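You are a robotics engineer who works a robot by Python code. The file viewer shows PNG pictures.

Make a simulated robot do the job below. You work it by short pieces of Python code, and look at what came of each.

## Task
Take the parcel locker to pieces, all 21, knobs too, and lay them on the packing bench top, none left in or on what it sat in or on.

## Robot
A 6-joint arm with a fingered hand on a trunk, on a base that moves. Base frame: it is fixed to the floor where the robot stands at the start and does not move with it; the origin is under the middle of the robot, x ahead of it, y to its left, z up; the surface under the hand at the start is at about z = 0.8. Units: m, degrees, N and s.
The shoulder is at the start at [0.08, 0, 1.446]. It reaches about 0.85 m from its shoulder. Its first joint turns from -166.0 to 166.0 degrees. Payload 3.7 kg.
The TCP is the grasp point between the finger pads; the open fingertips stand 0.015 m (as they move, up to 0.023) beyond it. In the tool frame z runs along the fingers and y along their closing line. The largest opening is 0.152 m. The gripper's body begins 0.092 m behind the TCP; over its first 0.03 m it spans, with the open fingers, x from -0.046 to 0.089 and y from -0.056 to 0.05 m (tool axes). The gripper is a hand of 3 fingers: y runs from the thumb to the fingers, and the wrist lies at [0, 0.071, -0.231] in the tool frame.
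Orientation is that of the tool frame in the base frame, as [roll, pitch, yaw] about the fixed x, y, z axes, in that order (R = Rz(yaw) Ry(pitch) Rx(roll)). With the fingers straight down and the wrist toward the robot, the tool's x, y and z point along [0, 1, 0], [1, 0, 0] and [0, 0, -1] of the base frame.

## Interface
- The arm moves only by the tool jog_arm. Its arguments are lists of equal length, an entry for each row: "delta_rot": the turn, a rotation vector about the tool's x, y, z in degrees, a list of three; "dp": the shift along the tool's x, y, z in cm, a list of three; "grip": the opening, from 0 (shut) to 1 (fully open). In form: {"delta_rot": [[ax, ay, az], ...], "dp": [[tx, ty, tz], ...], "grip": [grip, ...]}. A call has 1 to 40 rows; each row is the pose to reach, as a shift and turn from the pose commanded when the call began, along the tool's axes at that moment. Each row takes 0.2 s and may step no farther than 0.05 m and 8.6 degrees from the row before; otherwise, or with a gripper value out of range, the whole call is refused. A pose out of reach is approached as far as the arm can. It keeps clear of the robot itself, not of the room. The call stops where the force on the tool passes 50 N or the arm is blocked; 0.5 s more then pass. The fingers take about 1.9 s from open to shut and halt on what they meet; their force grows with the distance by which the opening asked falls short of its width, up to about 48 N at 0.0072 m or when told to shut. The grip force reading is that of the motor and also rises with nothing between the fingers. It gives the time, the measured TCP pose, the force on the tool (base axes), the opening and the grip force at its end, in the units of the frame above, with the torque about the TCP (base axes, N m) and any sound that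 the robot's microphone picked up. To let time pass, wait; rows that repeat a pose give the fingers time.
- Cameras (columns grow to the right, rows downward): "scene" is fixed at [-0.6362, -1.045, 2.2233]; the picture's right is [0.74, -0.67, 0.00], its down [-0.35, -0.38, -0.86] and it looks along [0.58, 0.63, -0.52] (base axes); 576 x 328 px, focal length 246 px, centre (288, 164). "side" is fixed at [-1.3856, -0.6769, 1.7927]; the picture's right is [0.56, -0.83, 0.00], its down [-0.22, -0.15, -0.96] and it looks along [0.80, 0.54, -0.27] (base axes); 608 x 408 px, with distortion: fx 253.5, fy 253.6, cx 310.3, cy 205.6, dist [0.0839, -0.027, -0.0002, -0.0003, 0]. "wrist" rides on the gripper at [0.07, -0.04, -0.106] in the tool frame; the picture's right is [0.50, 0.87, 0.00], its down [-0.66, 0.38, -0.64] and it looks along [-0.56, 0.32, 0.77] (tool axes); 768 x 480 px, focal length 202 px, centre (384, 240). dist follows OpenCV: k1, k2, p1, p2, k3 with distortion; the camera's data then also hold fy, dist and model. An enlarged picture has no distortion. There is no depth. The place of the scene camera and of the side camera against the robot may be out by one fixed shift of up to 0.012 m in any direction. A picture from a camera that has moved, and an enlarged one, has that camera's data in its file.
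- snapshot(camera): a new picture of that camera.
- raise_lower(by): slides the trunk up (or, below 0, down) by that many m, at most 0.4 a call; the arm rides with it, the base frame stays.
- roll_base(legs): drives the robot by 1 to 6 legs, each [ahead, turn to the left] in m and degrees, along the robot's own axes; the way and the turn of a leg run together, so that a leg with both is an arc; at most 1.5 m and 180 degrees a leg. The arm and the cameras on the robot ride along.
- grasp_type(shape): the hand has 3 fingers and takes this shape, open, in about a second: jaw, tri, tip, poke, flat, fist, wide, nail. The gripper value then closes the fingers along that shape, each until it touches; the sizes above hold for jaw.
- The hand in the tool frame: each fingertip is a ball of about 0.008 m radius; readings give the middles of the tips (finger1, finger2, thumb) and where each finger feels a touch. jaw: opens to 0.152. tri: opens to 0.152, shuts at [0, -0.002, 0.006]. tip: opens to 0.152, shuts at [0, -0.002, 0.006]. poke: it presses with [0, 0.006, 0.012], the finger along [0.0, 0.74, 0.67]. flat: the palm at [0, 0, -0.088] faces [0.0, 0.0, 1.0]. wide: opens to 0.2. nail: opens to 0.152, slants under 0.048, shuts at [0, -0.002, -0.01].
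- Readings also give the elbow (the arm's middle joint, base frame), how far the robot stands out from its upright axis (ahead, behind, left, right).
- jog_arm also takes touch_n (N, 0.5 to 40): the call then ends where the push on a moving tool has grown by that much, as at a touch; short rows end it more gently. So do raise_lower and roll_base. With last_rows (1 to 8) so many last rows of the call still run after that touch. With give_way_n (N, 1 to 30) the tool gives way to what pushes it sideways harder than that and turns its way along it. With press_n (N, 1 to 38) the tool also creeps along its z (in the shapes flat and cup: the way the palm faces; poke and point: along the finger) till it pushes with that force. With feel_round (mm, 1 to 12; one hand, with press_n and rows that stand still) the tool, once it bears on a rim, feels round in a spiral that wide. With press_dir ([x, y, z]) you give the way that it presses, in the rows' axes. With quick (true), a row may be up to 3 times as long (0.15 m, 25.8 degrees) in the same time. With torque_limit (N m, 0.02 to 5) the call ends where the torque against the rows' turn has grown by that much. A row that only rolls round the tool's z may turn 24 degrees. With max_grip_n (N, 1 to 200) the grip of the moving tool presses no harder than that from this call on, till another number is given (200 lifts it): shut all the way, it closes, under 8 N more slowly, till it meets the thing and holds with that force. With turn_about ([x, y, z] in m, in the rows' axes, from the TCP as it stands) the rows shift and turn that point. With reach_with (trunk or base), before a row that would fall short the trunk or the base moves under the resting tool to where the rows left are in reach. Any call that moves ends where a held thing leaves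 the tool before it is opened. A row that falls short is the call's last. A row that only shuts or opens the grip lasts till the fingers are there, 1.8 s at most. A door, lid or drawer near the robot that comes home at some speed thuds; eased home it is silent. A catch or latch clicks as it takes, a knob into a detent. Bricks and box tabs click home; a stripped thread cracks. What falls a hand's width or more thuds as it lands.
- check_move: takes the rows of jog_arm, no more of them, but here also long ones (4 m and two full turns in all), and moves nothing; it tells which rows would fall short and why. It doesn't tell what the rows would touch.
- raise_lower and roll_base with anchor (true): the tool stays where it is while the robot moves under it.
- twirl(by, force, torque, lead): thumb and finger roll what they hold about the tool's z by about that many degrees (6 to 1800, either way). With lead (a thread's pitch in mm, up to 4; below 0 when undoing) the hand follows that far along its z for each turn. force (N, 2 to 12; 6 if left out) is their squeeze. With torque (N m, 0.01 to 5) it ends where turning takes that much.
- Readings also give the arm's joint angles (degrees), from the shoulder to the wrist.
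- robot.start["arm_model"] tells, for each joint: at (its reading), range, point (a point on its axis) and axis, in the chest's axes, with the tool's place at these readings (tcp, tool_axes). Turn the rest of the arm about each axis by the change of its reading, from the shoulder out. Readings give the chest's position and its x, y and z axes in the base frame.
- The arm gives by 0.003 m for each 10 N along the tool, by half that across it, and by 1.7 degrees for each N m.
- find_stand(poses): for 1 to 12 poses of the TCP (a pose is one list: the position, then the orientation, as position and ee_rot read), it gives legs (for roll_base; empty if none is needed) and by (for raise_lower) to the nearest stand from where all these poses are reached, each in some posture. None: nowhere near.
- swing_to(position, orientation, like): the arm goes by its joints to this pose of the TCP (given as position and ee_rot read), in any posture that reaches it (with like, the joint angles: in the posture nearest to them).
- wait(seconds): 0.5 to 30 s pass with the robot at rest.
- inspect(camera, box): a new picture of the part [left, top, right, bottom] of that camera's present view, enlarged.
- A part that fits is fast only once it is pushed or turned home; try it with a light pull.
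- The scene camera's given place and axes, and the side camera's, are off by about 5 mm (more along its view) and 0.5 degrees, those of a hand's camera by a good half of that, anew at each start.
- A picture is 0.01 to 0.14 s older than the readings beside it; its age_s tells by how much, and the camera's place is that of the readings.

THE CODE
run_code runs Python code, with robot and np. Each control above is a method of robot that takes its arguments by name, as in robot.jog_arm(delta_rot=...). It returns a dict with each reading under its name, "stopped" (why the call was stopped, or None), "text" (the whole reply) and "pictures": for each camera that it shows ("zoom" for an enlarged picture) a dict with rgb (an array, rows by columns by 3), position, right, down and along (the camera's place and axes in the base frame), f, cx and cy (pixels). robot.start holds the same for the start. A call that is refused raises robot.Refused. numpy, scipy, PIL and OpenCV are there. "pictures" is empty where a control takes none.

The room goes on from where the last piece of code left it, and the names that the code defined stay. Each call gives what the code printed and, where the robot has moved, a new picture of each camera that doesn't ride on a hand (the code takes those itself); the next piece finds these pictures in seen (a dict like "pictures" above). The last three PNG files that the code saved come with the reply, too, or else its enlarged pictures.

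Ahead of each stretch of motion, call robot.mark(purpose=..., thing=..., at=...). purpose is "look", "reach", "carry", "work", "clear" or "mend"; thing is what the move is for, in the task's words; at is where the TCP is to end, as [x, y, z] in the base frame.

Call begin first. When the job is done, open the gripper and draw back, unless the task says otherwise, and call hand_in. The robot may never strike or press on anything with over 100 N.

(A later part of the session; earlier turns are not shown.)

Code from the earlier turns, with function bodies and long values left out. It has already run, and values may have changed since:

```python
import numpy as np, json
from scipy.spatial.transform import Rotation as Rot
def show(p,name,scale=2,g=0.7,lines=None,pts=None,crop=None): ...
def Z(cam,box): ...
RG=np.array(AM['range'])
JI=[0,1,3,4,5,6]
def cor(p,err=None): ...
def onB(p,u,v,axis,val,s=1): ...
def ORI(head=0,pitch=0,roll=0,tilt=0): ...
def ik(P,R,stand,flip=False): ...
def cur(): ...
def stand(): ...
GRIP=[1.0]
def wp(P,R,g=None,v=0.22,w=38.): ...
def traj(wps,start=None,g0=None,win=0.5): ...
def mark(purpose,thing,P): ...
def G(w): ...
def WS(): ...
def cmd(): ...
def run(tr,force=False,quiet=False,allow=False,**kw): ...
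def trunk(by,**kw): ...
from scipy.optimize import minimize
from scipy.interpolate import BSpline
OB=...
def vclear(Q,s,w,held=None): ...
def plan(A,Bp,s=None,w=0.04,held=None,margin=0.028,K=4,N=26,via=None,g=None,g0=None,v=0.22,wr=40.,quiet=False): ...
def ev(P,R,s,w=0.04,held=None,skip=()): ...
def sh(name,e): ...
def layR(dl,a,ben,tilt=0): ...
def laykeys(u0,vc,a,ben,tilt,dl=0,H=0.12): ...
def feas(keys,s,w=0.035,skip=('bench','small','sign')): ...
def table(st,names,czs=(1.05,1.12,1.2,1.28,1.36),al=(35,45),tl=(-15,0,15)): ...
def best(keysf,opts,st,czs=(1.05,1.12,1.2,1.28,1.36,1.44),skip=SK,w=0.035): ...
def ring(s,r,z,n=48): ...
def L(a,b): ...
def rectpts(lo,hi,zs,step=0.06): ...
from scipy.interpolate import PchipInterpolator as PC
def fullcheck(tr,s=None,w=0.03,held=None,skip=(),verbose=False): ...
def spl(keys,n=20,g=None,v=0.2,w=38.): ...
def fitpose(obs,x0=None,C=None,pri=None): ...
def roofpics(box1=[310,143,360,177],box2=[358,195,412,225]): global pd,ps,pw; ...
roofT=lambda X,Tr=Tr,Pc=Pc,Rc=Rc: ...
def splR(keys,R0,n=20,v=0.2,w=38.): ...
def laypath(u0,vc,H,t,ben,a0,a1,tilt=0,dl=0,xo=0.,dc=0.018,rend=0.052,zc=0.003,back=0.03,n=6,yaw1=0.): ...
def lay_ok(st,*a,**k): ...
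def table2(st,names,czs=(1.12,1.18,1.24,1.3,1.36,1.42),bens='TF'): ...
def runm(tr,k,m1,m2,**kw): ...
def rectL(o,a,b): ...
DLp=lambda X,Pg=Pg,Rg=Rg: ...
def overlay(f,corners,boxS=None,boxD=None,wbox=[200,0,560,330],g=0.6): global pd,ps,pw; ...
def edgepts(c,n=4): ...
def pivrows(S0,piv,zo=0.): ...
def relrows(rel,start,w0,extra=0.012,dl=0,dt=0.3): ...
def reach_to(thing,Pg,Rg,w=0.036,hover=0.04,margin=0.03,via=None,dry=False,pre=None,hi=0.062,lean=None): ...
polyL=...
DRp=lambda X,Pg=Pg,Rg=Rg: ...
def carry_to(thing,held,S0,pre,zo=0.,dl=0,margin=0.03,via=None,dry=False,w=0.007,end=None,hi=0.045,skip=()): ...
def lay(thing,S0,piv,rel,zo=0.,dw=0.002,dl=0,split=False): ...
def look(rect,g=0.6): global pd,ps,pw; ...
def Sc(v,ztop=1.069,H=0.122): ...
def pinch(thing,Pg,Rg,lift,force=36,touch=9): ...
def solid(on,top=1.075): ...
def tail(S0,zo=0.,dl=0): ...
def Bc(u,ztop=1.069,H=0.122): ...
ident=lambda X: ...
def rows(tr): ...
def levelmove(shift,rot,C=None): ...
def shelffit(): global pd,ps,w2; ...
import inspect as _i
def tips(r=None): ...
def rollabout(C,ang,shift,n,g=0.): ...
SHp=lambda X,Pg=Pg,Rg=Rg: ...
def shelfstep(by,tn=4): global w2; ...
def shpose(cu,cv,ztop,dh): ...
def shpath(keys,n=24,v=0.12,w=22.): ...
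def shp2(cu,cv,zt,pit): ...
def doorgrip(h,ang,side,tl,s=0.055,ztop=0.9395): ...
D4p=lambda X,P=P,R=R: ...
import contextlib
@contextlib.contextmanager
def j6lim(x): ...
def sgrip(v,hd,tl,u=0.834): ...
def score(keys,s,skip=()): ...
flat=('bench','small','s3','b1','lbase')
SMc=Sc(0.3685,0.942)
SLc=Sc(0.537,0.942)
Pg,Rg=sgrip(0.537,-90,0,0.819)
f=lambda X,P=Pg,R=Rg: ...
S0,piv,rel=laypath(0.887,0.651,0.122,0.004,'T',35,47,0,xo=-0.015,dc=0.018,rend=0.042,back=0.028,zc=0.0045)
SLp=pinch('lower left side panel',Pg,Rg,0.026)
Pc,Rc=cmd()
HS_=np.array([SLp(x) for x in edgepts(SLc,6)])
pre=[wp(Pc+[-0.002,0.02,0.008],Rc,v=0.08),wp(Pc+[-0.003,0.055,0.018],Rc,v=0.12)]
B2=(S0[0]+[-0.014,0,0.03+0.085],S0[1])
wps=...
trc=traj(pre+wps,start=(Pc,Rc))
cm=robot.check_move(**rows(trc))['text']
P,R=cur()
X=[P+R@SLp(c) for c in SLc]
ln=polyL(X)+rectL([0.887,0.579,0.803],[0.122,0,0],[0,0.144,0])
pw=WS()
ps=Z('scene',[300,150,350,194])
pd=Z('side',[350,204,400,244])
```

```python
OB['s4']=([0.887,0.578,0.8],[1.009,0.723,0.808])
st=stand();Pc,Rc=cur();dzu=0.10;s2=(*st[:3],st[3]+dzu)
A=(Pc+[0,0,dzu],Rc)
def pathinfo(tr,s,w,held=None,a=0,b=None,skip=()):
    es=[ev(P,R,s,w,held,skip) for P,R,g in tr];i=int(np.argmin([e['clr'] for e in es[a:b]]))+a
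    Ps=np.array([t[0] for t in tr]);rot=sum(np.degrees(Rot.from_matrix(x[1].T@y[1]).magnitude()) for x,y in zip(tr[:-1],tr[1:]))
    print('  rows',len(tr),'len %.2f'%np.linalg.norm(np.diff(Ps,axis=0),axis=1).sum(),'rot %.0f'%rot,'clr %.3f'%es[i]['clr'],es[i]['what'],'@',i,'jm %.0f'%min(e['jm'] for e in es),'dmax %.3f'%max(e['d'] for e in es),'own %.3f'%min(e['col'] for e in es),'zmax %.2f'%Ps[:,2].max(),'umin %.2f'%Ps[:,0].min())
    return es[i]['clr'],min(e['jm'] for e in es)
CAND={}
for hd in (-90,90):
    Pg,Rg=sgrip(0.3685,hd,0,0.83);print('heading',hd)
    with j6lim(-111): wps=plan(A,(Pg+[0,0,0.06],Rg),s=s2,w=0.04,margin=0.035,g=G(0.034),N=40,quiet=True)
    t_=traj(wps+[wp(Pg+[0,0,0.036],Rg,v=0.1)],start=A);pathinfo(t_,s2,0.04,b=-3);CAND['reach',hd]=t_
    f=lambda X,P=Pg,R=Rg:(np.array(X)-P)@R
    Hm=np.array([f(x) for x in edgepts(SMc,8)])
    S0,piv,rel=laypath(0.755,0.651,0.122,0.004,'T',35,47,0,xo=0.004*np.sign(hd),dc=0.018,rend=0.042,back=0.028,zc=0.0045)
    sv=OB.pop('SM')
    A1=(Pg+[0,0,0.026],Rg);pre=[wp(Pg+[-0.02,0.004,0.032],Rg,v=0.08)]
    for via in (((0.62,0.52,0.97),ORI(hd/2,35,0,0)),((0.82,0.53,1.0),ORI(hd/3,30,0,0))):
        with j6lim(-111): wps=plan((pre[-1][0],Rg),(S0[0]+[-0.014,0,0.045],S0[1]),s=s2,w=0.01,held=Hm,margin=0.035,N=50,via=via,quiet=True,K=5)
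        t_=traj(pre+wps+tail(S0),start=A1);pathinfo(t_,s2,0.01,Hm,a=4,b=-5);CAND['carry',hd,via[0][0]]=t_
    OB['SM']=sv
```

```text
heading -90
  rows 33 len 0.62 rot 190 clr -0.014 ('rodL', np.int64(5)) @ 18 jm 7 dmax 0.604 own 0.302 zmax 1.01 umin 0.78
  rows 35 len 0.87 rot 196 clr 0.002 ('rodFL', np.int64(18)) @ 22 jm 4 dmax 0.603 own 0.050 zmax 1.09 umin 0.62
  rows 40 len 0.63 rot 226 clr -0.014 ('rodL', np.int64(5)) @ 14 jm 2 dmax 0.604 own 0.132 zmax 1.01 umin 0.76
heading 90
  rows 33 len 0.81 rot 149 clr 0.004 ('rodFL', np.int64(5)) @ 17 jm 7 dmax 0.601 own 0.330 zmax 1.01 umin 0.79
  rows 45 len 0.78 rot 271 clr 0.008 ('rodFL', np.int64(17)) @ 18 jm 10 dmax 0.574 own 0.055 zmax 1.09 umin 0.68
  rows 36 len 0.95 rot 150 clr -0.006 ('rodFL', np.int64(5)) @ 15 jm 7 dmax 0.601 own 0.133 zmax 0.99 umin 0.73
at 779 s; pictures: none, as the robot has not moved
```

```python
def plan2(keys,s=None,w=0.04,held=None,margin=0.028,K=6,N=56,g=None,g0=None,v=0.22,wr=40.,jm=7,it=120):
    "keys: list of (P,R); first and last are kept, the others seed the path"
    s=s or stand();Pk=np.array([k[0] for k in keys],float)
    dd=[max(np.linalg.norm(Pk[i+1]-Pk[i]),Rot.from_matrix(keys[i][1].T@keys[i+1][1]).magnitude()*0.15) for i in range(len(keys)-1)]
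    d=np.r_[0,np.cumsum(dd)];d/=d[-1];tt=np.linspace(0,1,N)
    from scipy.spatial.transform import Slerp as SL_
    Rs=SL_(d,Rot.from_matrix([k[1] for k in keys]))(tt).as_matrix();Ps=PC(d,Pk)(tt)
    Q0=np.array([ik(p,R,s)[0][JI] for p,R in zip(Ps,Rs)]);qa,qb=Q0[0],Q0[-1]
    n=K+2;kn=np.r_[[0]*3,np.linspace(0,1,n-2),[1]*3];Bm=BSpline(kn,np.eye(n),3)(tt)
    X0=np.linalg.lstsq(Bm[:,1:-1],Q0-np.outer(Bm[:,0],qa)-np.outer(Bm[:,-1],qb),rcond=None)[0]
    sd0,c0,_,_=vclear(np.array([qa,qb]),s,w,held)
    mg=np.minimum(margin,np.minimum(sd0[0][None]+0.2*tt[:,None,None],sd0[1][None]+0.2*(1-tt)[:,None,None]))
    lo=np.minimum(RG[JI,0]+jm,np.minimum(qa,qb));hi=np.maximum(RG[JI,1]-jm,np.maximum(qa,qb));lo[2]=min(42,qa[2],qb[2]);hi[4]=max(-14,qa[4],qb[4])
    k_=26/N
    def cost(Xs):
        Cc=np.concatenate([np.broadcast_to(qa,Xs.shape[:-2]+(1,6)),Xs,np.broadcast_to(qb,Xs.shape[:-2]+(1,6))],-2);Q=Bm@Cc
        sd,col,P,R=vclear(Q,s,w,held)
        c=N*(np.diff(P,axis=-2)**2).sum((-1,-2))*6+N*(np.diff(np.radians(Q),axis=-2)**2).sum((-1,-2))*0.06+N*(np.diff(R,axis=-3)**2).sum((-1,-2,-3))*0.06
        c=c+N**3*(np.diff(P,2,axis=-2)**2).sum((-1,-2))*0.03
        c=c+k_*6000*(np.maximum(mg-sd,0)**2).sum((-1,-2,-3))+k_*4000*(np.maximum(0.04-col,0)**2).sum(-1)
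        return c+k_*0.08*((np.maximum(lo-Q,0)+np.maximum(Q-hi,0))**2).sum((-1,-2))
    def fg(x):
        e=1e-3;Xs=np.r_[x[None],x[None]+np.eye(len(x))*e];c=cost(Xs.reshape(-1,K,6)*3);return c[0],(c[1:]-c[0])/e
    r=minimize(fg,X0.ravel()/3,jac=True,method='L-BFGS-B',options=dict(maxiter=it))
    Q=Bm@np.r_[qa[None],r.x.reshape(K,6)*3,qb[None]];sd,col,P,R=vclear(Q,s,w,held)
    ea=Pk[0]-P[0];eb=Pk[-1]-P[-1];g0=GRIP[0] if g0 is None else g0
    return [wp(P[i]+ea*(1-tt[i])+eb*tt[i],R[i] if i<N-1 else keys[-1][1],None if g is None else g0+(g-g0)*min(1,2.5*tt[i]),v,wr) for i in range(1,N)]
kf=lambda u,v,z,*o:(np.array([u,v,z]),ORI(*o))
@contextlib.contextmanager
def only(names):
    sv=dict(OB)
    for k in list(OB):
        if k not in names: OB.pop(k)
    try: yield
    finally: OB.clear();OB.update(sv)
near=('boxes','wall','rodR','rodL','rodFR','rodFL','bench','lbase','SR','SM','BK','small','b1')
dzu=0.135;s2=(*st[:3],st[3]+dzu);A=(Pc+[0,0,dzu],Rc)
import time;t0=time.time()
with only(near):
  for hd,mid in ((-90,[kf(0.84,0.62,1.01,-55,20),kf(0.82,0.53,1.035,-90),kf(0.82,0.43,1.02,-90)]),(90,[kf(0.85,0.63,1.02,45,25),kf(0.82,0.53,1.045,85),kf(0.825,0.43,1.02,90)])):
    Pg,Rg=sgrip(0.3685,hd,0,0.83)
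    wps=plan2([A]+mid+[(Pg+[0,0,0.06],Rg)],s=s2,w=0.034,margin=0.03,g=G(0.034))
    t_=traj(wps+[wp(Pg+[0,0,0.036],Rg,v=0.1)],start=A);print('reach',hd);pathinfo(t_,s2,0.034,b=-3);CAND['reach',hd]=t_
    print('  pick',score([(Pg,Rg)],s2,('SM',)))
print(time.time()-t0)
```

```text
reach -90
  rows 22 len 0.35 rot 111 clr 0.028 ('rodL', np.int64(8)) @ 12 jm 7 dmax 0.615 own 0.272 zmax 1.06 umin 0.82
  pick (np.float64(-27.591944439414483), np.float64(0.05528545533891112))
reach 90
  rows 25 len 0.36 rot 125 clr 0.025 ('rodL', np.int64(10)) @ 18 jm 7 dmax 0.586 own 0.339 zmax 1.07 umin 0.82
  pick (np.float64(0.877290066493841), np.float64(0.03618644211306009))
29.5116708278656
at 779 s; pictures: none, as the robot has not moved
```

```python
dzu=0.11;s2=(*st[:3],st[3]+dzu);A=(Pc+[0,0,dzu],Rc)
Pg,Rg=sgrip(0.3685,90,0,0.824);print('pick',score([(Pg,Rg)],s2,('SM',)))
with only(near):
    wps=plan2([A,kf(0.85,0.63,1.01,45,25),kf(0.82,0.53,1.045,85),kf(0.825,0.43,1.02,90),(Pg+[0,0,0.06],Rg)],s=s2,w=0.034,margin=0.03,g=G(0.034))
trR=traj(wps+[wp(Pg+[0,0,0.036],Rg,v=0.1)],start=A);pathinfo(trR,s2,0.034,b=-3)
fullcheck(trR,s=s2,w=0.034,verbose=True)
f=lambda X,P=Pg,R=Rg:(np.array(X)-P)@R
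Hm=np.array([f(x) for x in edgepts(SMc,8)])
S0,piv,rel=laypath(0.755,0.651,0.122,0.004,'T',35,47,0,xo=0.010,dc=0.018,rend=0.042,back=0.028,zc=0.0045)
print(np.round([S0[0]+S0[1]@f(c) for c in SMc],4).tolist())
A1=(Pg+[0,0,0.026],Rg);pre=[wp(Pg+[-0.02,0.0,0.032],Rg,v=0.08)]
with only([k for k in near if k!='SM']):
    wps=plan2([(pre[-1][0],Rg),kf(0.70,0.39,0.95,65,25),kf(0.615,0.48,0.92,20,52),kf(0.615,0.62,0.91,5,58),kf(0.69,0.665,0.91,0,56),(S0[0]+[-0.016,0,0.035],S0[1])],s=s2,w=0.01,held=Hm,margin=0.03)
    t_=traj(pre+wps+tail(S0),start=A1);pathinfo(t_,s2,0.01,Hm,a=4,b=-5);fullcheck(t_,s=s2,w=0.01,held=Hm,verbose=True)
```

```text
pick (np.float64(16.068151364572515), np.float64(0.04097739698810981))
  rows 25 len 0.40 rot 125 clr 0.028 ('rodL', np.int64(11)) @ 17 jm 7 dmax 0.572 own 0.330 zmax 1.08 umin 0.82
[0.898 0.638 0.961] [ -3  46  55  -1 -98  15] d 0.568 clr 0.060 ('rodL', np.int64(10)) col 0.339 jm 17(4)
[0.898 0.637 0.965] [ -3  46  55  -3 -99  11] d 0.568 clr 0.060 ('rodL', np.int64(10)) col 0.340 jm 16(4)
[0.898 0.636 0.972] [  -3   47   56   -7 -101    5] d 0.567 clr 0.062 ('rodL', np.int64(10)) col 0.341 jm 14(4)
[0.898 0.634 0.978] [  -3   47   56  -10 -103   -1] d 0.566 clr 0.062 ('rodFL', np.int64(0)) col 0.343 jm 12(4)
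[0.897 0.633 0.986] [  -4   48   57  -14 -104   -7] d 0.565 clr 0.059 ('rodFL', np.int64(0)) col 0.345 jm 11(4)
[0.896 0.631 0.993] [  -4   48   57  -18 -106  -13] d 0.564 clr 0.057 ('rodFL', np.int64(0)) col 0.346 jm 9(4)
[0.895 0.629 1.   ] [  -5   48   58  -22 -107  -20] d 0.562 clr 0.055 ('rodFL', np.int64(0)) col 0.347 jm 8(4)
[0.893 0.626 1.009] [  -5   48   60  -26 -107  -27] d 0.559 clr 0.054 ('rodFL', np.int64(0)) col 0.348 jm 8(4)
[0.891 0.623 1.018] [  -5   48   61  -30 -108  -35] d 0.556 clr 0.054 ('rodFL', np.int64(0)) col 0.347 jm 7(4)
[0.888 0.619 1.027] [  -6   48   63  -34 -108  -44] d 0.551 clr 0.053 ('boxes', np.int64(10)) col 0.347 jm 7(4)
[0.883 0.614 1.036] [  -6   48   66  -38 -108  -52] d 0.545 clr 0.040 ('rodFL', np.int64(5)) col 0.345 jm 7(4)
[0.878 0.608 1.046] [  -6   48   69  -41 -108  -62] d 0.538 clr 0.030 ('rodFL', np.int64(5)) col 0.344 jm 7(4)
[0.871 0.6   1.056] [  -5   47   72  -43 -108  -71] d 0.530 clr 0.031 ('rodFL', np.int64(5)) col 0.342 jm 7(4)
[0.863 0.589 1.065] [  -5   46   76  -45 -108  -80] d 0.520 clr 0.032 ('rodL', np.int64(14)) col 0.340 jm 7(4)
[0.853 0.573 1.074] [  -4   46   80  -47 -108  -90] d 0.509 clr 0.030 ('rodL', np.int64(12)) col 0.338 jm 7(4)
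[0.843 0.551 1.081] [  -2   45   84  -48 -108  -99] d 0.498 clr 0.030 ('rodL', np.int64(12)) col 0.335 jm 7(4)
[0.833 0.524 1.084] [   1   44   87  -48 -108 -106] d 0.490 clr 0.029 ('rodFL', np.int64(7)) col 0.332 jm 7(4)
[0.827 0.496 1.081] [   4   44   87  -47 -108 -111] d 0.488 clr 0.028 ('rodL', np.int64(11)) col 0.330 jm 7(4)
[0.824 0.468 1.07 ] [   7   44   85  -46 -108 -112] d 0.495 clr 0.030 ('rodL', np.int64(11)) col 0.330 jm 7(4)
[0.823 0.441 1.052] [  10   45   79  -45 -107 -111] d 0.512 clr 0.036 ('rodL', np.int64(10)) col 0.331 jm 8(4)
[0.824 0.414 1.028] [  13   46   71  -43 -105 -108] d 0.533 clr 0.059 ('rodL', np.int64(10)) col 0.334 jm 10(4)
[0.824 0.391 1.004] [  16   48   63  -42 -102 -105] d 0.553 clr 0.048 ('SM', np.int64(12)) col 0.335 jm 13(4)
[0.824 0.377 0.982] [  18   49   57  -41  -99 -103] d 0.565 clr 0.030 ('SM', np.int64(12)) col 0.336 jm 16(4)
[0.824 0.374 0.97 ] [  18   49   54  -40  -97 -101] d 0.570 clr 0.019 ('SM', np.int64(6)) col 0.335 jm 18(4)
[0.824 0.374 0.966] [  18   49   53  -40  -96 -101] d 0.572 clr 0.016 ('SM', np.int64(6)) col 0.335 jm 19(4)
n 25 dmax 0.572 jm 7 clr 0.016 ('SM', np.int64(6)) @ 24 own 0.330 step [ 3  2  8  4  3 10]
[[0.777, 0.723, 0.8718], [0.777, 0.579, 0.8718], [0.8769, 0.579, 0.8019], [0.8769, 0.723, 0.8019]]
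  rows 26 len 0.56 rot 115 clr 0.021 ('rodFL', np.int64(39)) @ 17 jm 7 dmax 0.572 own 0.039 zmax 0.99 umin 0.62
[0.821 0.374 0.957] [  18   48   53  -40  -96 -100] d 0.572 clr 0.005 ('BK', np.int64(33)) col 0.165 jm 19(4)
[0.812 0.374 0.961] [  18   45   59  -40  -98 -102] d 0.561 clr 0.013 ('lbase', np.int64(15)) col 0.161 jm 17(4)
[0.798 0.378 0.969] [  19   41   69  -38 -102 -105] d 0.538 clr 0.019 ('lbase', np.int64(15)) col 0.156 jm 13(4)
[0.784 0.384 0.979] [  20   37   81  -35 -105 -105] d 0.506 clr 0.026 ('lbase', np.int64(15)) col 0.149 jm 10(4)
[0.772 0.392 0.986] [  22   32   92  -31 -107 -103] d 0.473 clr 0.029 ('lbase', np.int64(15)) col 0.147 jm 8(4)
[0.76  0.401 0.989] [  22   26  101  -27 -108  -99] d 0.441 clr 0.031 ('lbase', np.int64(15)) col 0.149 jm 7(4)
[0.745 0.411 0.989] [  23   21  109  -25 -108  -92] d 0.411 clr 0.031 ('lbase', np.int64(15)) col 0.153 jm 7(4)
[0.728 0.424 0.986] [  22   15  116  -23 -108  -85] d 0.383 clr 0.030 ('lbase', np.int64(15)) col 0.158 jm 7(4)
[0.708 0.437 0.98 ] [  21    9  122  -22 -108  -76] d 0.361 clr 0.029 ('lbase', np.int64(15)) col 0.152 jm 7(4)
[0.688 0.451 0.972] [  19    3  126  -21 -108  -66] d 0.343 clr 0.031 ('lbase', np.int64(15)) col 0.122 jm 7(4)
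[0.669 0.464 0.963] [  16   -2  129  -21 -108  -55] d 0.332 clr 0.032 ('lbase', np.int64(46)) col 0.095 jm 7(4)
[0.654 0.479 0.954] [  12   -5  130  -20 -108  -44] d 0.326 clr 0.031 ('rodFL', np.int64(45)) col 0.073 jm 7(4)
[0.643 0.495 0.945] [   8   -8  130  -19 -108  -32] d 0.325 clr 0.030 ('rodFL', np.int64(44)) col 0.056 jm 7(4)
[0.634 0.514 0.936] [   2  -10  130  -18 -108  -20] d 0.327 clr 0.029 ('rodFL', np.int64(43)) col 0.045 jm 7(4)
[0.626 0.538 0.928] [  -4  -11  129  -16 -108   -7] d 0.331 clr 0.028 ('rodFL', np.int64(42)) col 0.039 jm 7(4)
[0.62  0.567 0.925] [ -10  -11  128  -12 -108    5] d 0.334 clr 0.028 ('rodFL', np.int64(41)) col 0.040 jm 7(4)
[0.619 0.598 0.926] [ -15  -10  127   -9 -108   16] d 0.339 clr 0.027 ('rodFL', np.int64(39)) col 0.049 jm 7(4)
[0.63  0.628 0.928] [ -18   -6  124   -7 -106   24] d 0.353 clr 0.021 ('rodFL', np.int64(39)) col 0.067 jm 9(4)
[0.656 0.65  0.926] [ -19   -2  118   -6 -104   27] d 0.377 clr 0.031 ('rodFL', np.int64(38)) col 0.093 jm 11(4)
[0.69  0.659 0.92 ] [ -18    3  111   -7 -101   26] d 0.406 clr 0.035 ('lbase', np.int64(39)) col 0.121 jm 14(4)
[0.725 0.661 0.914] [-16   8 102  -8 -97  26] d 0.436 clr 0.033 ('lbase', np.int64(39)) col 0.149 jm 18(4)
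[0.757 0.661 0.905] [-14  13  94  -7 -94  26] d 0.465 clr 0.028 ('lbase', np.int64(39)) col 0.176 jm 21(4)
[0.779 0.661 0.893] [-13  16  87  -7 -90  26] d 0.488 clr 0.019 ('bench', np.int64(15)) col 0.193 jm 25(4)
[0.787 0.661 0.881] [-12  17  83  -7 -86  26] d 0.502 clr 0.006 ('bench', np.int64(15)) col 0.200 jm 29(4)
[0.789 0.661 0.874] [-12  17  81  -7 -85  26] d 0.507 clr -0.000 ('bench', np.int64(15)) col 0.202 jm 30(4)
[0.79  0.661 0.872] [-12  17  80  -7 -84  26] d 0.509 clr -0.002 ('bench', np.int64(15)) col 0.202 jm 31(4)
n 26 dmax 0.572 jm 7 clr -0.002 ('bench', np.int64(15)) @ 25 own 0.039 step [ 6  6 12  4  4 13]
at 779 s; pictures: none, as the robot has not moved
```

```python
mark('clear','lower left side panel',A[0])
r=trunk(dzu)
A_=cur();d0=A_[0]-A[0];print(np.round(d0,4))
n=len(trR);trR2=[(P+d0*max(0,1-i/6),R,g) for i,(P,R,g) in enumerate(trR)]
pathinfo(trR2,stand(),0.034,b=-3)
cm=robot.check_move(**rows(trR2))['text'];print(cm[:100]);assert cm.startswith('every')
mark('reach','lower divider',Pg)
r=run(trR2)
ln=polyL(SMc)
pw=Z('wrist',[200,60,560,360]);show(cor(pw),'c.png',1.2,g=0.6,lines=ln)
ps=Z('scene',[300,156,350,200]);show(cor(ps),'a.png',1.6,g=0.6,lines=ln+rectL([0.755,0.579,0.803],[0.122,0,0],[0,0.144,0]))
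pd=Z('side',[352,204,402,244]);show(cor(pd),'b.png',1.5,g=0.6,lines=ln+rectL([0.755,0.579,0.803],[0.122,0,0],[0,0.144,0]))
```

```text
t 780.8 P [0.8967 0.6361 0.9588] z [ 0.678  0.003 -0.735] y [0.735 0.006 0.678] F [-0.8 -0.7  0. ] M [-0.02 -0.02 -0.05] w 0.0665 ff 0.0 q [ -2  46  56  -1 -99  16] stand [ 0.206  0.464 14.039  1.373] stopped None ['stops so far: 1, the hardest at 52 N']
[-0.001  -0.0018 -0.0009]
  rows 25 len 0.40 rot 125 clr 0.028 ('rodL', np.int64(11)) @ 17 jm 6 dmax 0.570 own 0.331 zmax 1.08 umin 0.82
every row is in reach
fingertips at the last pose, as now bent (base frame): [[0.878, 0.069, 0.959],
rows 25 OK lo [  -6   44   54  -48 -109 -113] hi [ 18  49  88  -1 -97  15] step [ 3  1  8  4  3 10] dmax 0.570 clr 0.068 h0/locker @ 0
t 786.3 P [0.8249 0.3725 0.9659] z [ 0.     0.003 -1.   ] y [0.003 1.    0.003] F [ 0.3  1.  -0.4] M [ 0.    0.04 -0.03] w 0.0337 ff 0.1 q [  18   48   54  -40  -97 -101] stand [ 0.206  0.464 14.039  1.373] stopped None ["joints allow a turn about the tool's z of: [30.0, -70.0]", 'stops so far: 1, the hardest at 52 N']
at 786 s; pictures: scene, side, c.png, a.png, b.png
```

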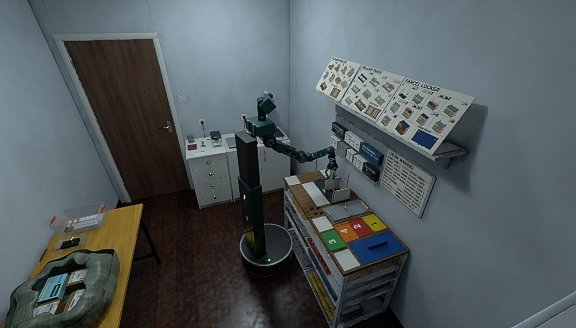

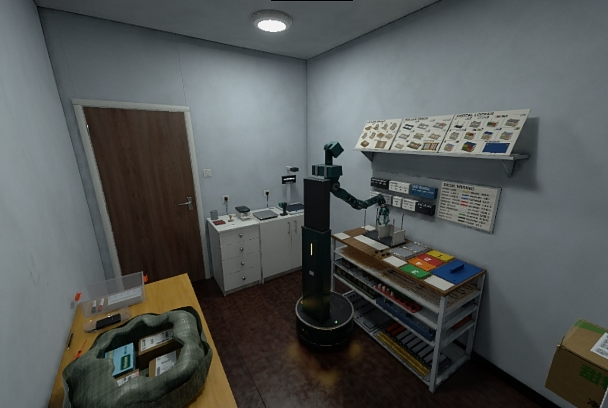

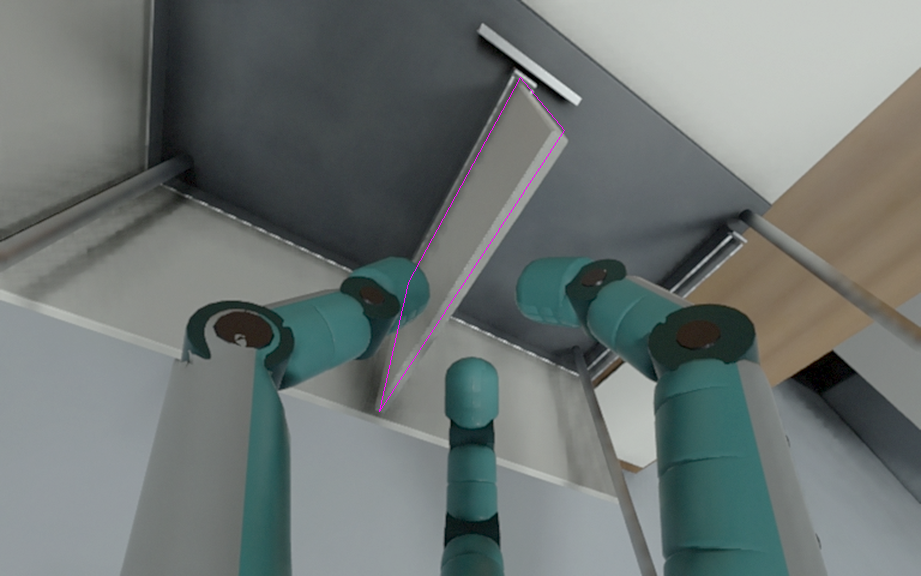

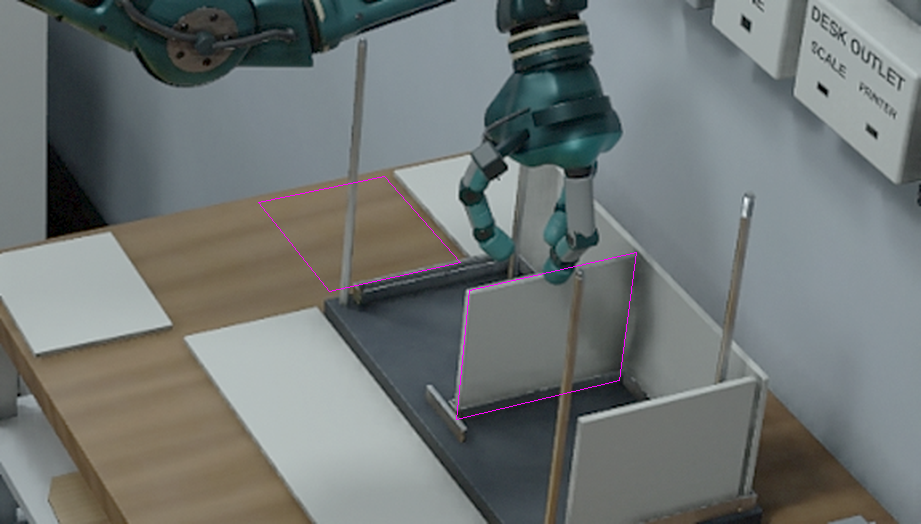

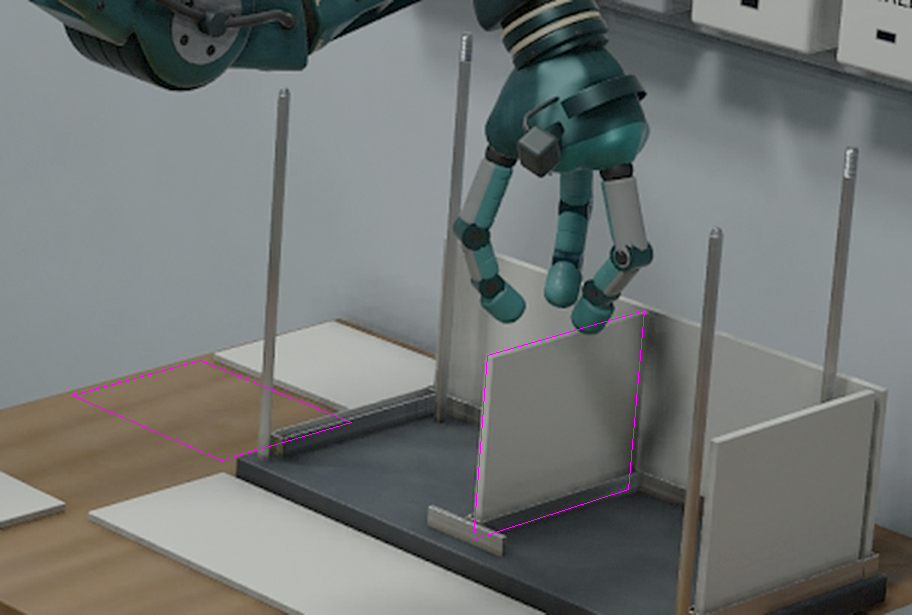

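```python
SMp=pinch('lower divider',Pg,Rg,0.026);tips()
overlay(SMp,SMc,boxS=[300,156,350,200],boxD=[352,204,402,244])
OB.pop('SM');Pc,Rc=cmd()
Hm=np.array([SMp(x) for x in edgepts(SMc,8)])
pre=[wp(Pc+[-0.02,0.0,0.006],Rc,v=0.08)]
with only(near):
    wps=plan2([(pre[-1][0],Rc),kf(0.72,0.42,0.98,65,25),kf(0.635,0.50,0.94,20,52),kf(0.615,0.62,0.925,5,58),kf(0.69,0.665,0.92,0,56),(S0[0]+[-0.016,0,0.035],S0[1])],w=0.01,held=Hm,margin=0.032,v=0.17)
    trc=traj(pre+wps+tail(S0),start=(Pc,Rc),win=0.4);pathinfo(trc,stand(),0.01,Hm,a=4,b=-5)
print(robot.check_move(**rows(trc))['text'][:200])
```

```text
rows 5 OK lo [  18   48   47  -40  -96 -101] hi [ 18  49  53 -40 -91 -96] step [0 0 2 0 2 1] dmax 0.582 clr 0.035 h0/locker @ 4
t 787.7 P [0.824  0.3747 0.93  ] z [ 0.     0.003 -1.   ] y [0.003 1.    0.003] F [-0.3 -0.   0. ] M [-0.02  0.    0.  ] w 0.0337 ff 0.1 q [ 18  48  47 -40 -91 -96] stand [ 0.206  0.464 14.039  1.373] stopped None ["joints allow a turn about the tool's z of: [20.0, -70.0]", 'stops so far: 1, the hardest at 52 N']
t 789.6 P [0.8239 0.3747 0.9295] z [ 0.     0.003 -1.   ] y [0.003 1.    0.003] F [-0.5  0.3  0.5] M [-0.02  0.01  0.  ] w 0.0053 ff 36.1 q [ 18  48  47 -40 -91 -96] stand [ 0.206  0.464 14.039  1.373] stopped None ['mean force: [0.07, -0.03, 0.01]', 'touch: [-, [-0.0029, -0.0001, 0.006], [0.0001, -0.0077, 0.0059]]', "joints allow a turn about the tool's z of: [20.0, -70.0]", 'stops so far: 1, the hardest at 52 N']
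rows 7 OK lo [  18   48   47  -40  -96 -100] hi [ 18  48  52 -40 -92 -97] step [0 0 1 0 1 1] dmax 0.581 clr 0.037 h0/locker @ 0
t 791.3 P [0.8257 0.3744 0.9563] z [ 0.     0.003 -1.   ] y [0.003 1.    0.003] F [ 0.5  0.2 -0.9] M [ 0.02  0.04 -0.02] w 0.0053 ff 35.7 q [  18   48   53  -40  -96 -100] stand [ 0.206  0.464 14.039  1.373] stopped None ['touch: [-, -, [-0.0003, -0.0087, 0.006]]', "joints allow a turn about the tool's z of: [30.0, -70.0]", 'stops so far: 1, the hardest at 52 N']
tips tool [[0.0055, 0.0027, 0.0039], [-0.0053, 0.003, 0.0047], [-0.0002, -0.0134, 0.0049]] touch [None, None, [-0.0003, -0.0087, 0.006]]
tips bench [[0.8202, 0.3772, 0.9524], [0.831, 0.3774, 0.9516], [0.8258, 0.3611, 0.9514]]
  rows 28 len 0.58 rot 118 clr 0.028 ('rodFL', np.int64(39)) @ 18 jm 6 dmax 0.570 own 0.037 zmax 0.99 umin 0.62
every row is in reach
fingertips at the last pose, as now bent (base frame): [[0.986, 0.318, 0.872], [0.983, 0.308, 0.871], [0.977, 0.316, 0.857]]
at 791 s; pictures: scene, side, a.png, b.png, c.png
```

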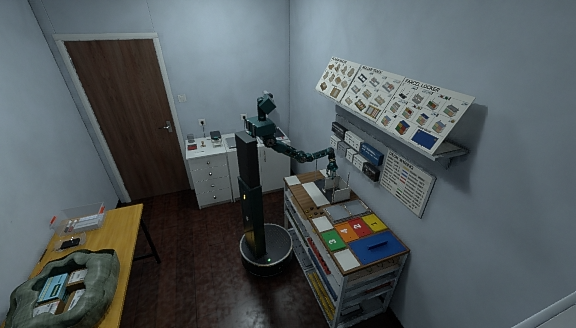

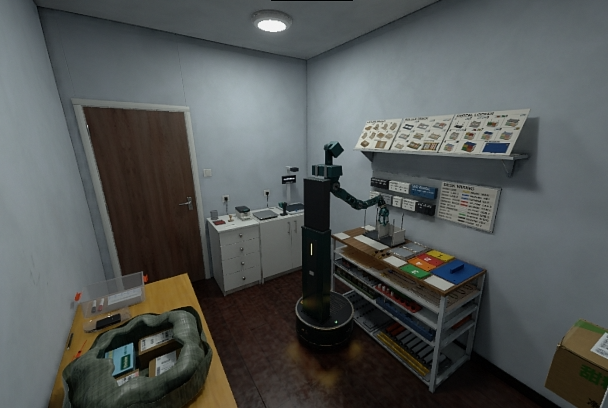

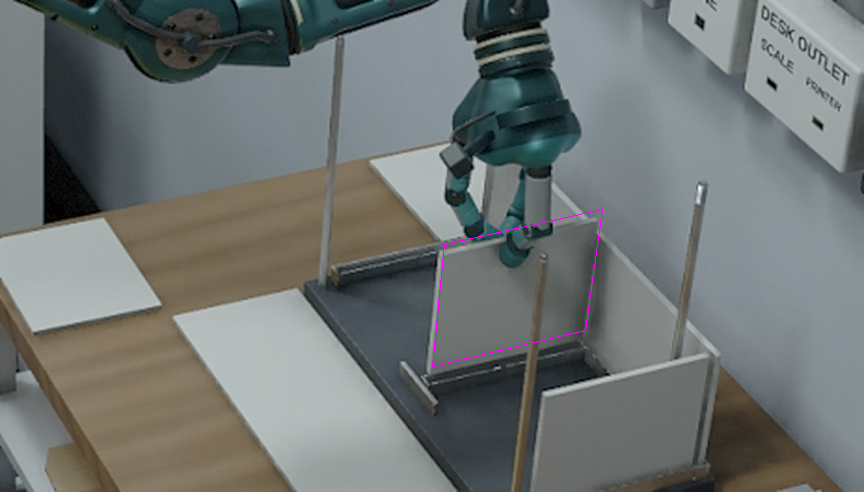

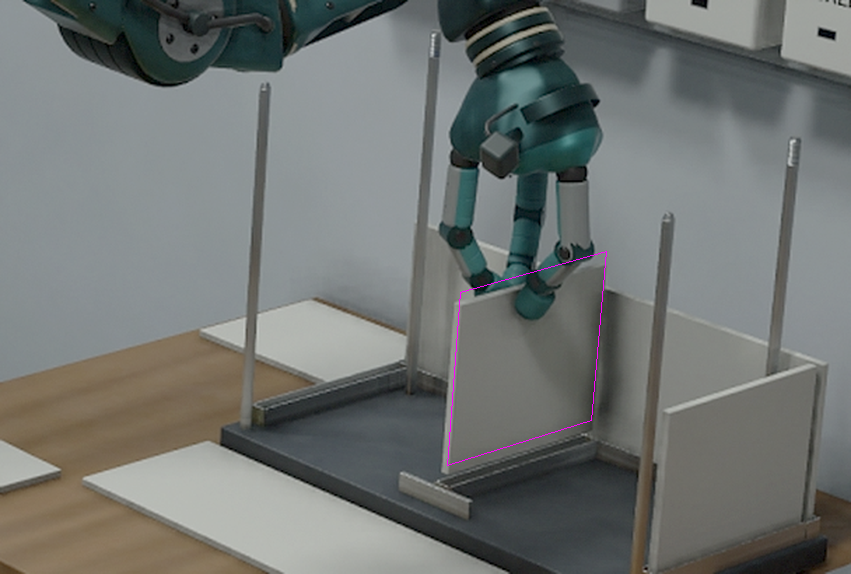

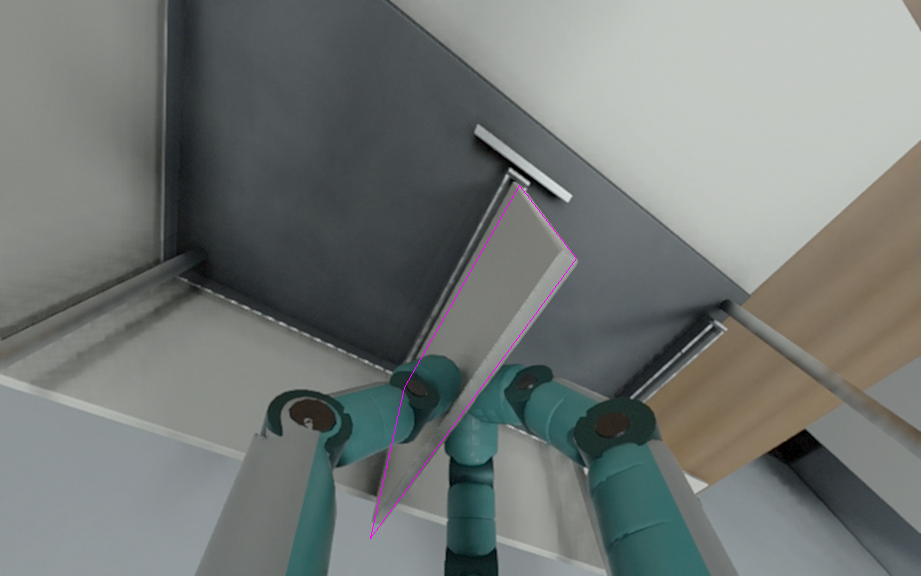

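```python
pre=[wp(Pc+[-0.004,0.0,0.009],Rc,v=0.06),wp(Pc+[-0.022,0.002,0.016],Rc,v=0.1)]
with only(near):
    wps=plan2([(pre[-1][0],Rc),kf(0.72,0.42,0.99,65,25),kf(0.635,0.50,0.94,20,52),kf(0.615,0.62,0.925,5,58),kf(0.69,0.665,0.92,0,56),(S0[0]+[-0.016,0,0.035],S0[1])],w=0.01,held=Hm,margin=0.032,v=0.17)
    trc=traj(pre+wps+tail(S0,0.002),start=(Pc,Rc),win=0.4);c,jm=pathinfo(trc,stand(),0.01,Hm,a=4,b=-5)
assert c>0.02 and jm>3
cm=robot.check_move(**rows(trc))['text'];print(cm[:100]);assert cm.startswith('every')
mark('carry','lower divider',piv[-1][0])
r=run(trc)
P,R=cur();X=[P+R@SMp(c) for c in SMc];print(np.round(X,4).tolist())
ln=polyL(X)+rectL([0.755,0.579,0.803],[0.122,0,0],[0,0.144,0])
pw=WS();show(cor(pw),'c.png',1.4,g=0.6,lines=ln)
ps=Z('scene',[290,156,340,200]);show(cor(ps),'a.png',1.6,g=0.6,lines=ln)
pd=Z('side',[342,208,392,248]);show(cor(pd),'b.png',1.5,g=0.6,lines=ln)
```

```text
rows 28 len 0.58 rot 118 clr 0.028 ('rodFL', np.int64(39)) @ 18 jm 6 dmax 0.572 own 0.037 zmax 0.99 umin 0.62
every row is in reach
fingertips at the last pose, as now bent (base frame): [[0.986, 0.318, 0.874],
rows 28 OK lo [ -21  -11   53  -40 -109 -107] hi [ 20  48 132  -6 -86  29] step [ 6  6 13  4  4 12] dmax 0.572 clr 0.037 elbow/column @ 15
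t 797.3 P [0.789  0.6605 0.8734] z [ 0.821 -0.001 -0.571] y [ 0.571 -0.     0.821] F [-0.   0.6 -0.6] M [-0.   -0.02 -0.01] w 0.005 ff 35.5 q [-12  17  82  -7 -85  26] stand [ 0.206  0.464 14.039  1.373] stopped None ['touch: [-, -, [0.0003, -0.0079, 0.0058]]', "joints allow a turn about the tool's z of: [120.0, -210.0]", 'stops so far: 1, the hardest at 52 N']
[[0.7752, 0.7224, 0.8754], [0.7752, 0.5784, 0.8757], [0.8752, 0.5784, 0.8057], [0.8751, 0.7224, 0.8054]]
at 797 s; pictures: scene, side, c.png, a.png, b.png
```

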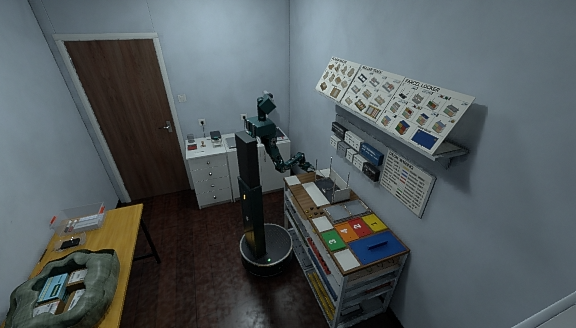

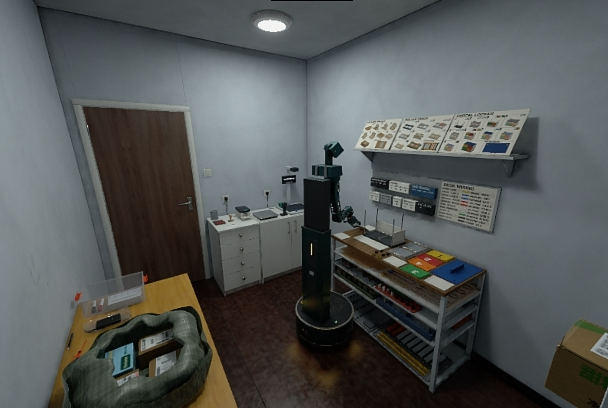

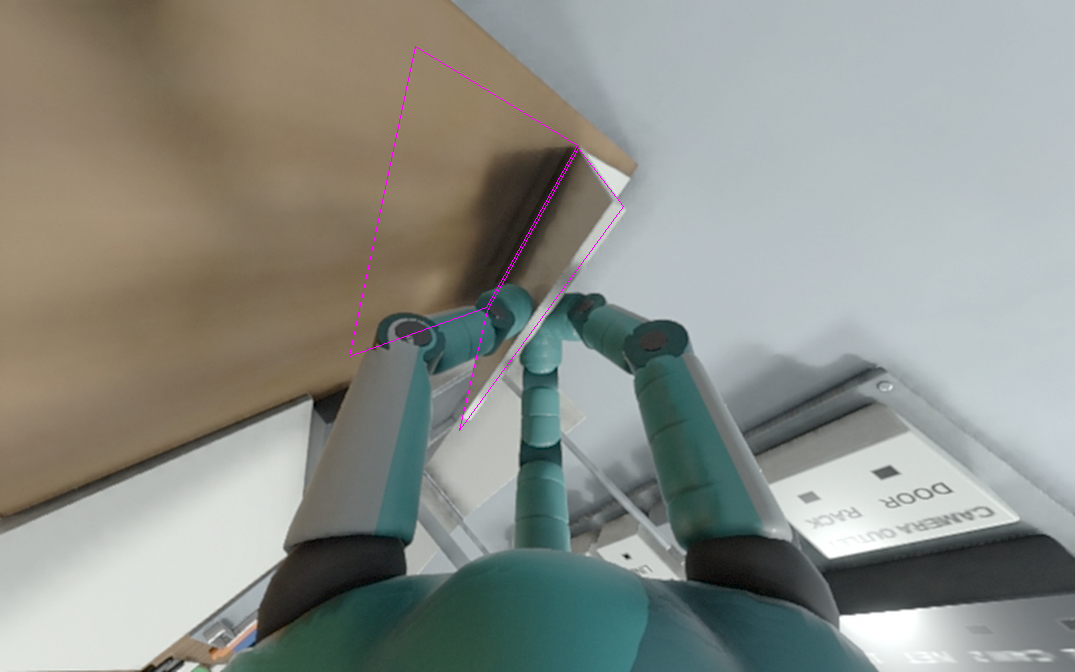

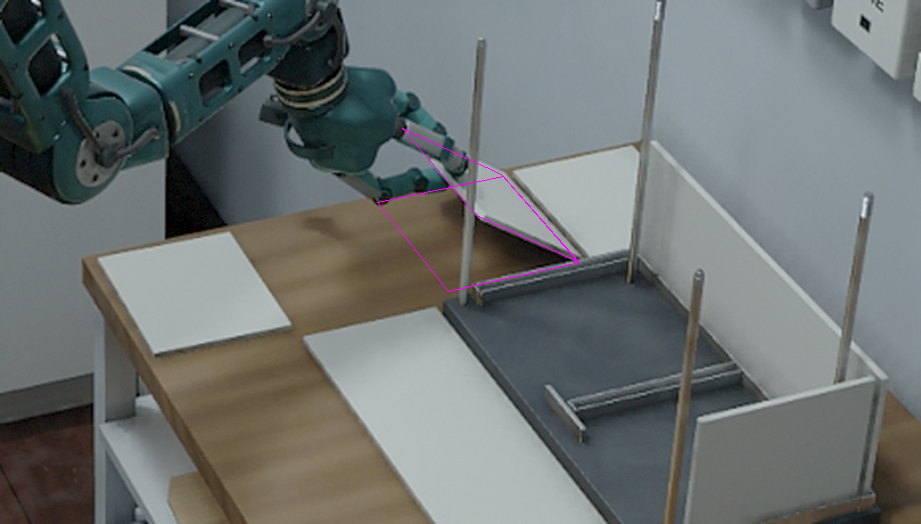

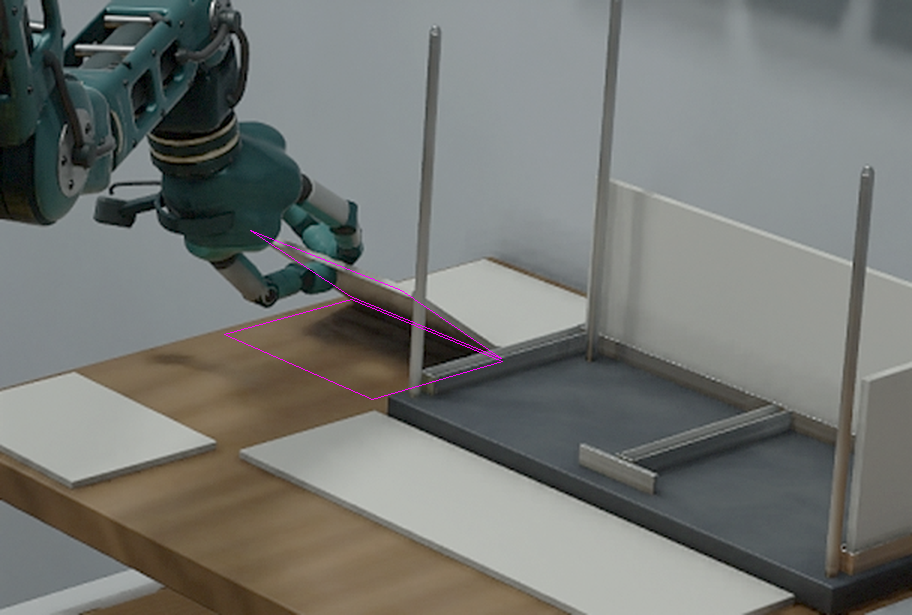

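```python
r=lay('lower divider',S0,piv,rel,zo=0.,dw=0.)
look((0.755,0.877,0.579,0.723))
```

```text
rows 9 OK lo [-12  18  71  -6 -90  25] hi [-11  22  80  -1 -86  26] step [0 1 2 1 1 0] dmax 0.534 clr 0.057 h0/bench @ 8
t 799.5 P [0.7772 0.6604 0.8324] z [ 0.687 -0.001 -0.727] y [0.727 0.002 0.687] F [-0.1  0.2 -1.2] M [-0.04  0.01  0.02] w 0.024 ff 0.0 q [-11  22  71  -2 -90  25] stand [ 0.206  0.464 14.039  1.373] stopped None ['touch: [-, -, [-0.0008, -0.0156, -0.002]]', "joints allow a turn about the tool's z of: [130.0, -210.0]", 'stops so far: 1, the hardest at 52 N']
: [[0.0162, 0.0088, 0.0056], [-0.0161, 0.0087, 0.0059], [0.0001, -0.0214, 0.0061]]
touch: [-, -, [-0.0008, -0.0156, -0.002]]

rows 9 OK lo [-11  21  70  -1 -95  24] hi [-10  23  77  -1 -90  25] step [0 0 1 0 1 0] dmax 0.535 clr 0.058 h0/bench @ 0
t 801.6 P [0.7652 0.662  0.8499] z [ 0.681 -0.002 -0.733] y [ 0.733 -0.002  0.681] F [ 0.1 -0.3 -0.2] M [-0.03  0.01  0.  ] w 0.0677 ff 0.0 q [-11  20  78  -1 -95  25] stand [ 0.206  0.464 14.039  1.373] stopped None ["joints allow a turn about the tool's z of: [130.0, -200.0]", 'stops so far: 1, the hardest at 52 N']
at 802 s; pictures: scene, side, a.png, b.png, c.png
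```

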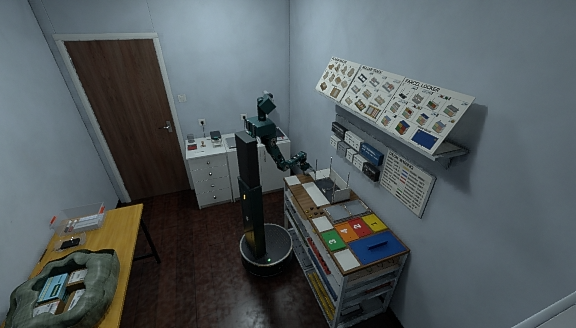

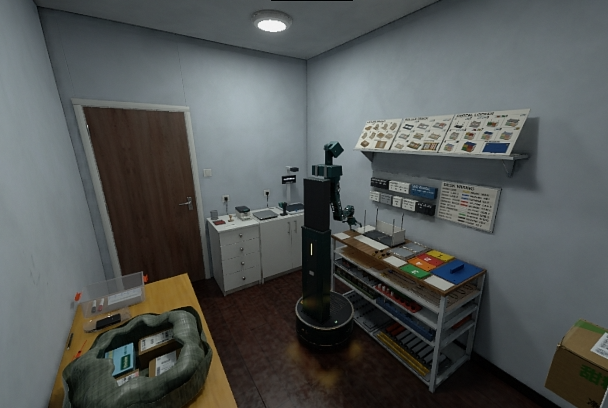

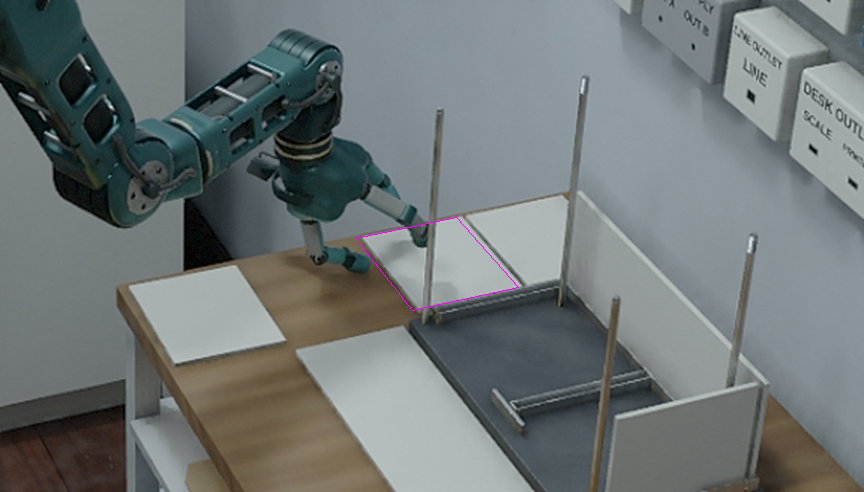

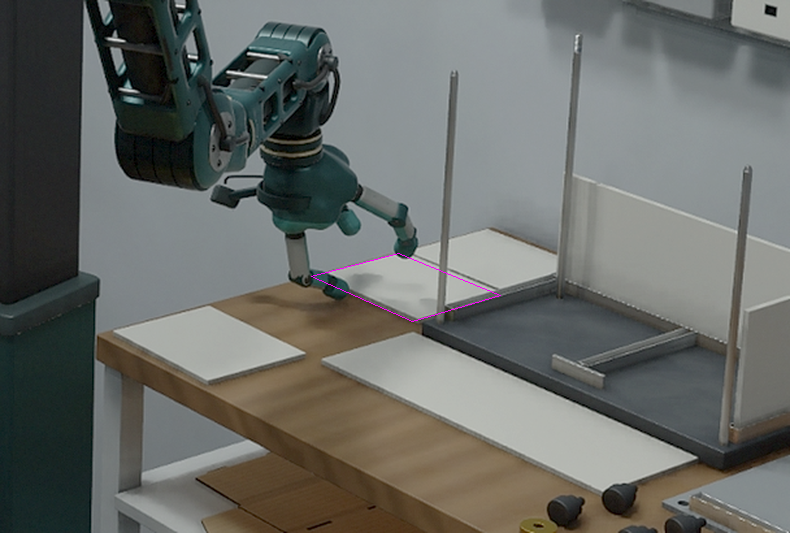

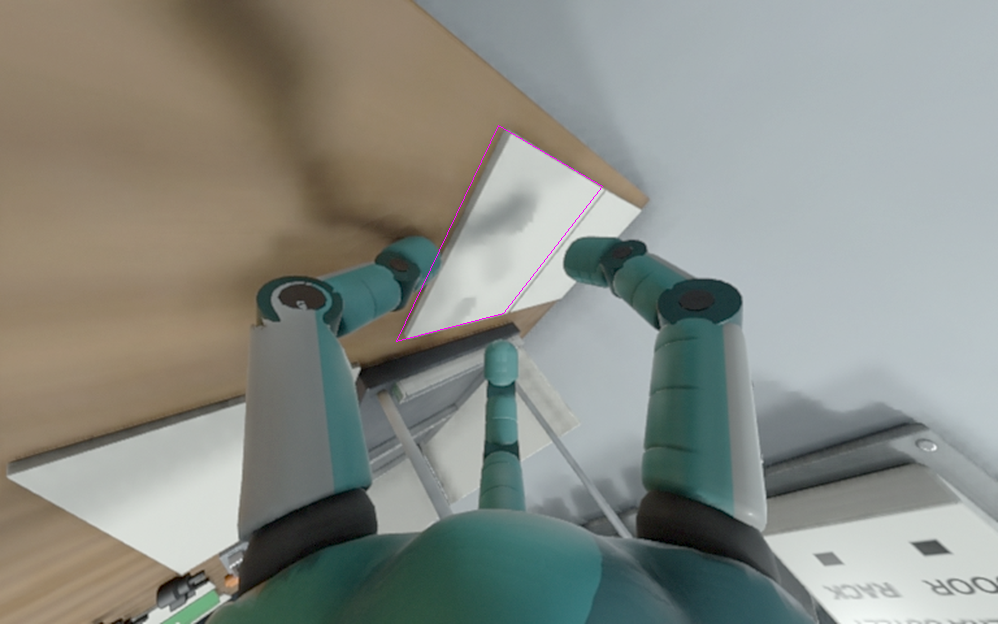

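```python
OB['s5']=([0.76,0.578,0.8],[0.883,0.723,0.808]);near=near+('s5',)
st=stand();Pc,Rc=cmd()
Pg,Rg=sgrip(0.1995,90,0,0.817)
for cz in (1.26,1.28,1.30): print(cz,score([(Pg,Rg)],(*st[:3],cz),('SR',)))
dzd=st[3]-1.285
B1=(Pg+[0,0,0.036+dzd],Rg);sh('B1',ev(*B1,st,0.032))
pre=[wp(Pc+[-0.004,0.0,0.03],Rc,G(0.055),v=0.12)]
with only(near):
    for nm,mid in (('gap',[kf(0.80,0.66,0.98,30,35),kf(0.85,0.60,1.05,70,15),kf(0.83,0.52,1.085,90,0),kf(0.82,0.35,1.06,90)]),('front',[kf(0.69,0.63,0.91,5,52),kf(0.665,0.53,0.94,25,48),kf(0.72,0.39,1.0,60,25),kf(0.79,0.28,1.05,85,5)])):
        wps=plan2([(pre[-1][0],Rc)]+mid+[B1],w=0.034,margin=0.032,g=G(0.032),g0=G(0.055))
        t_=traj(pre+wps,start=(Pc,Rc));print(nm);pathinfo(t_,st,0.034,a=3);CAND['SR',nm]=t_
```

```text
1.26 (np.float64(18.55845866505257), np.float64(0.014798509351689916))
1.28 (np.float64(14.807496638961194), np.float64(0.014798509351690059))
1.3 (np.float64(10.401606184379574), np.float64(0.014798509351690031))
B1 [  35   60   48  -37  -91 -118] d 0.580 clr 0.015 ('rodR', np.int64(10)) col 0.332 jm 24(4)
gap
  rows 25 len 0.70 rot 135 clr 0.015 ('rodR', np.int64(10)) @ 24 jm 7 dmax 0.580 own 0.213 zmax 1.14 umin 0.76
front
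  rows 21 len 0.57 rot 102 clr 0.015 ('rodR', np.int64(10)) @ 20 jm 7 dmax 0.580 own 0.113 zmax 1.05 umin 0.68
at 802 s; pictures: none, as the robot has not moved
```

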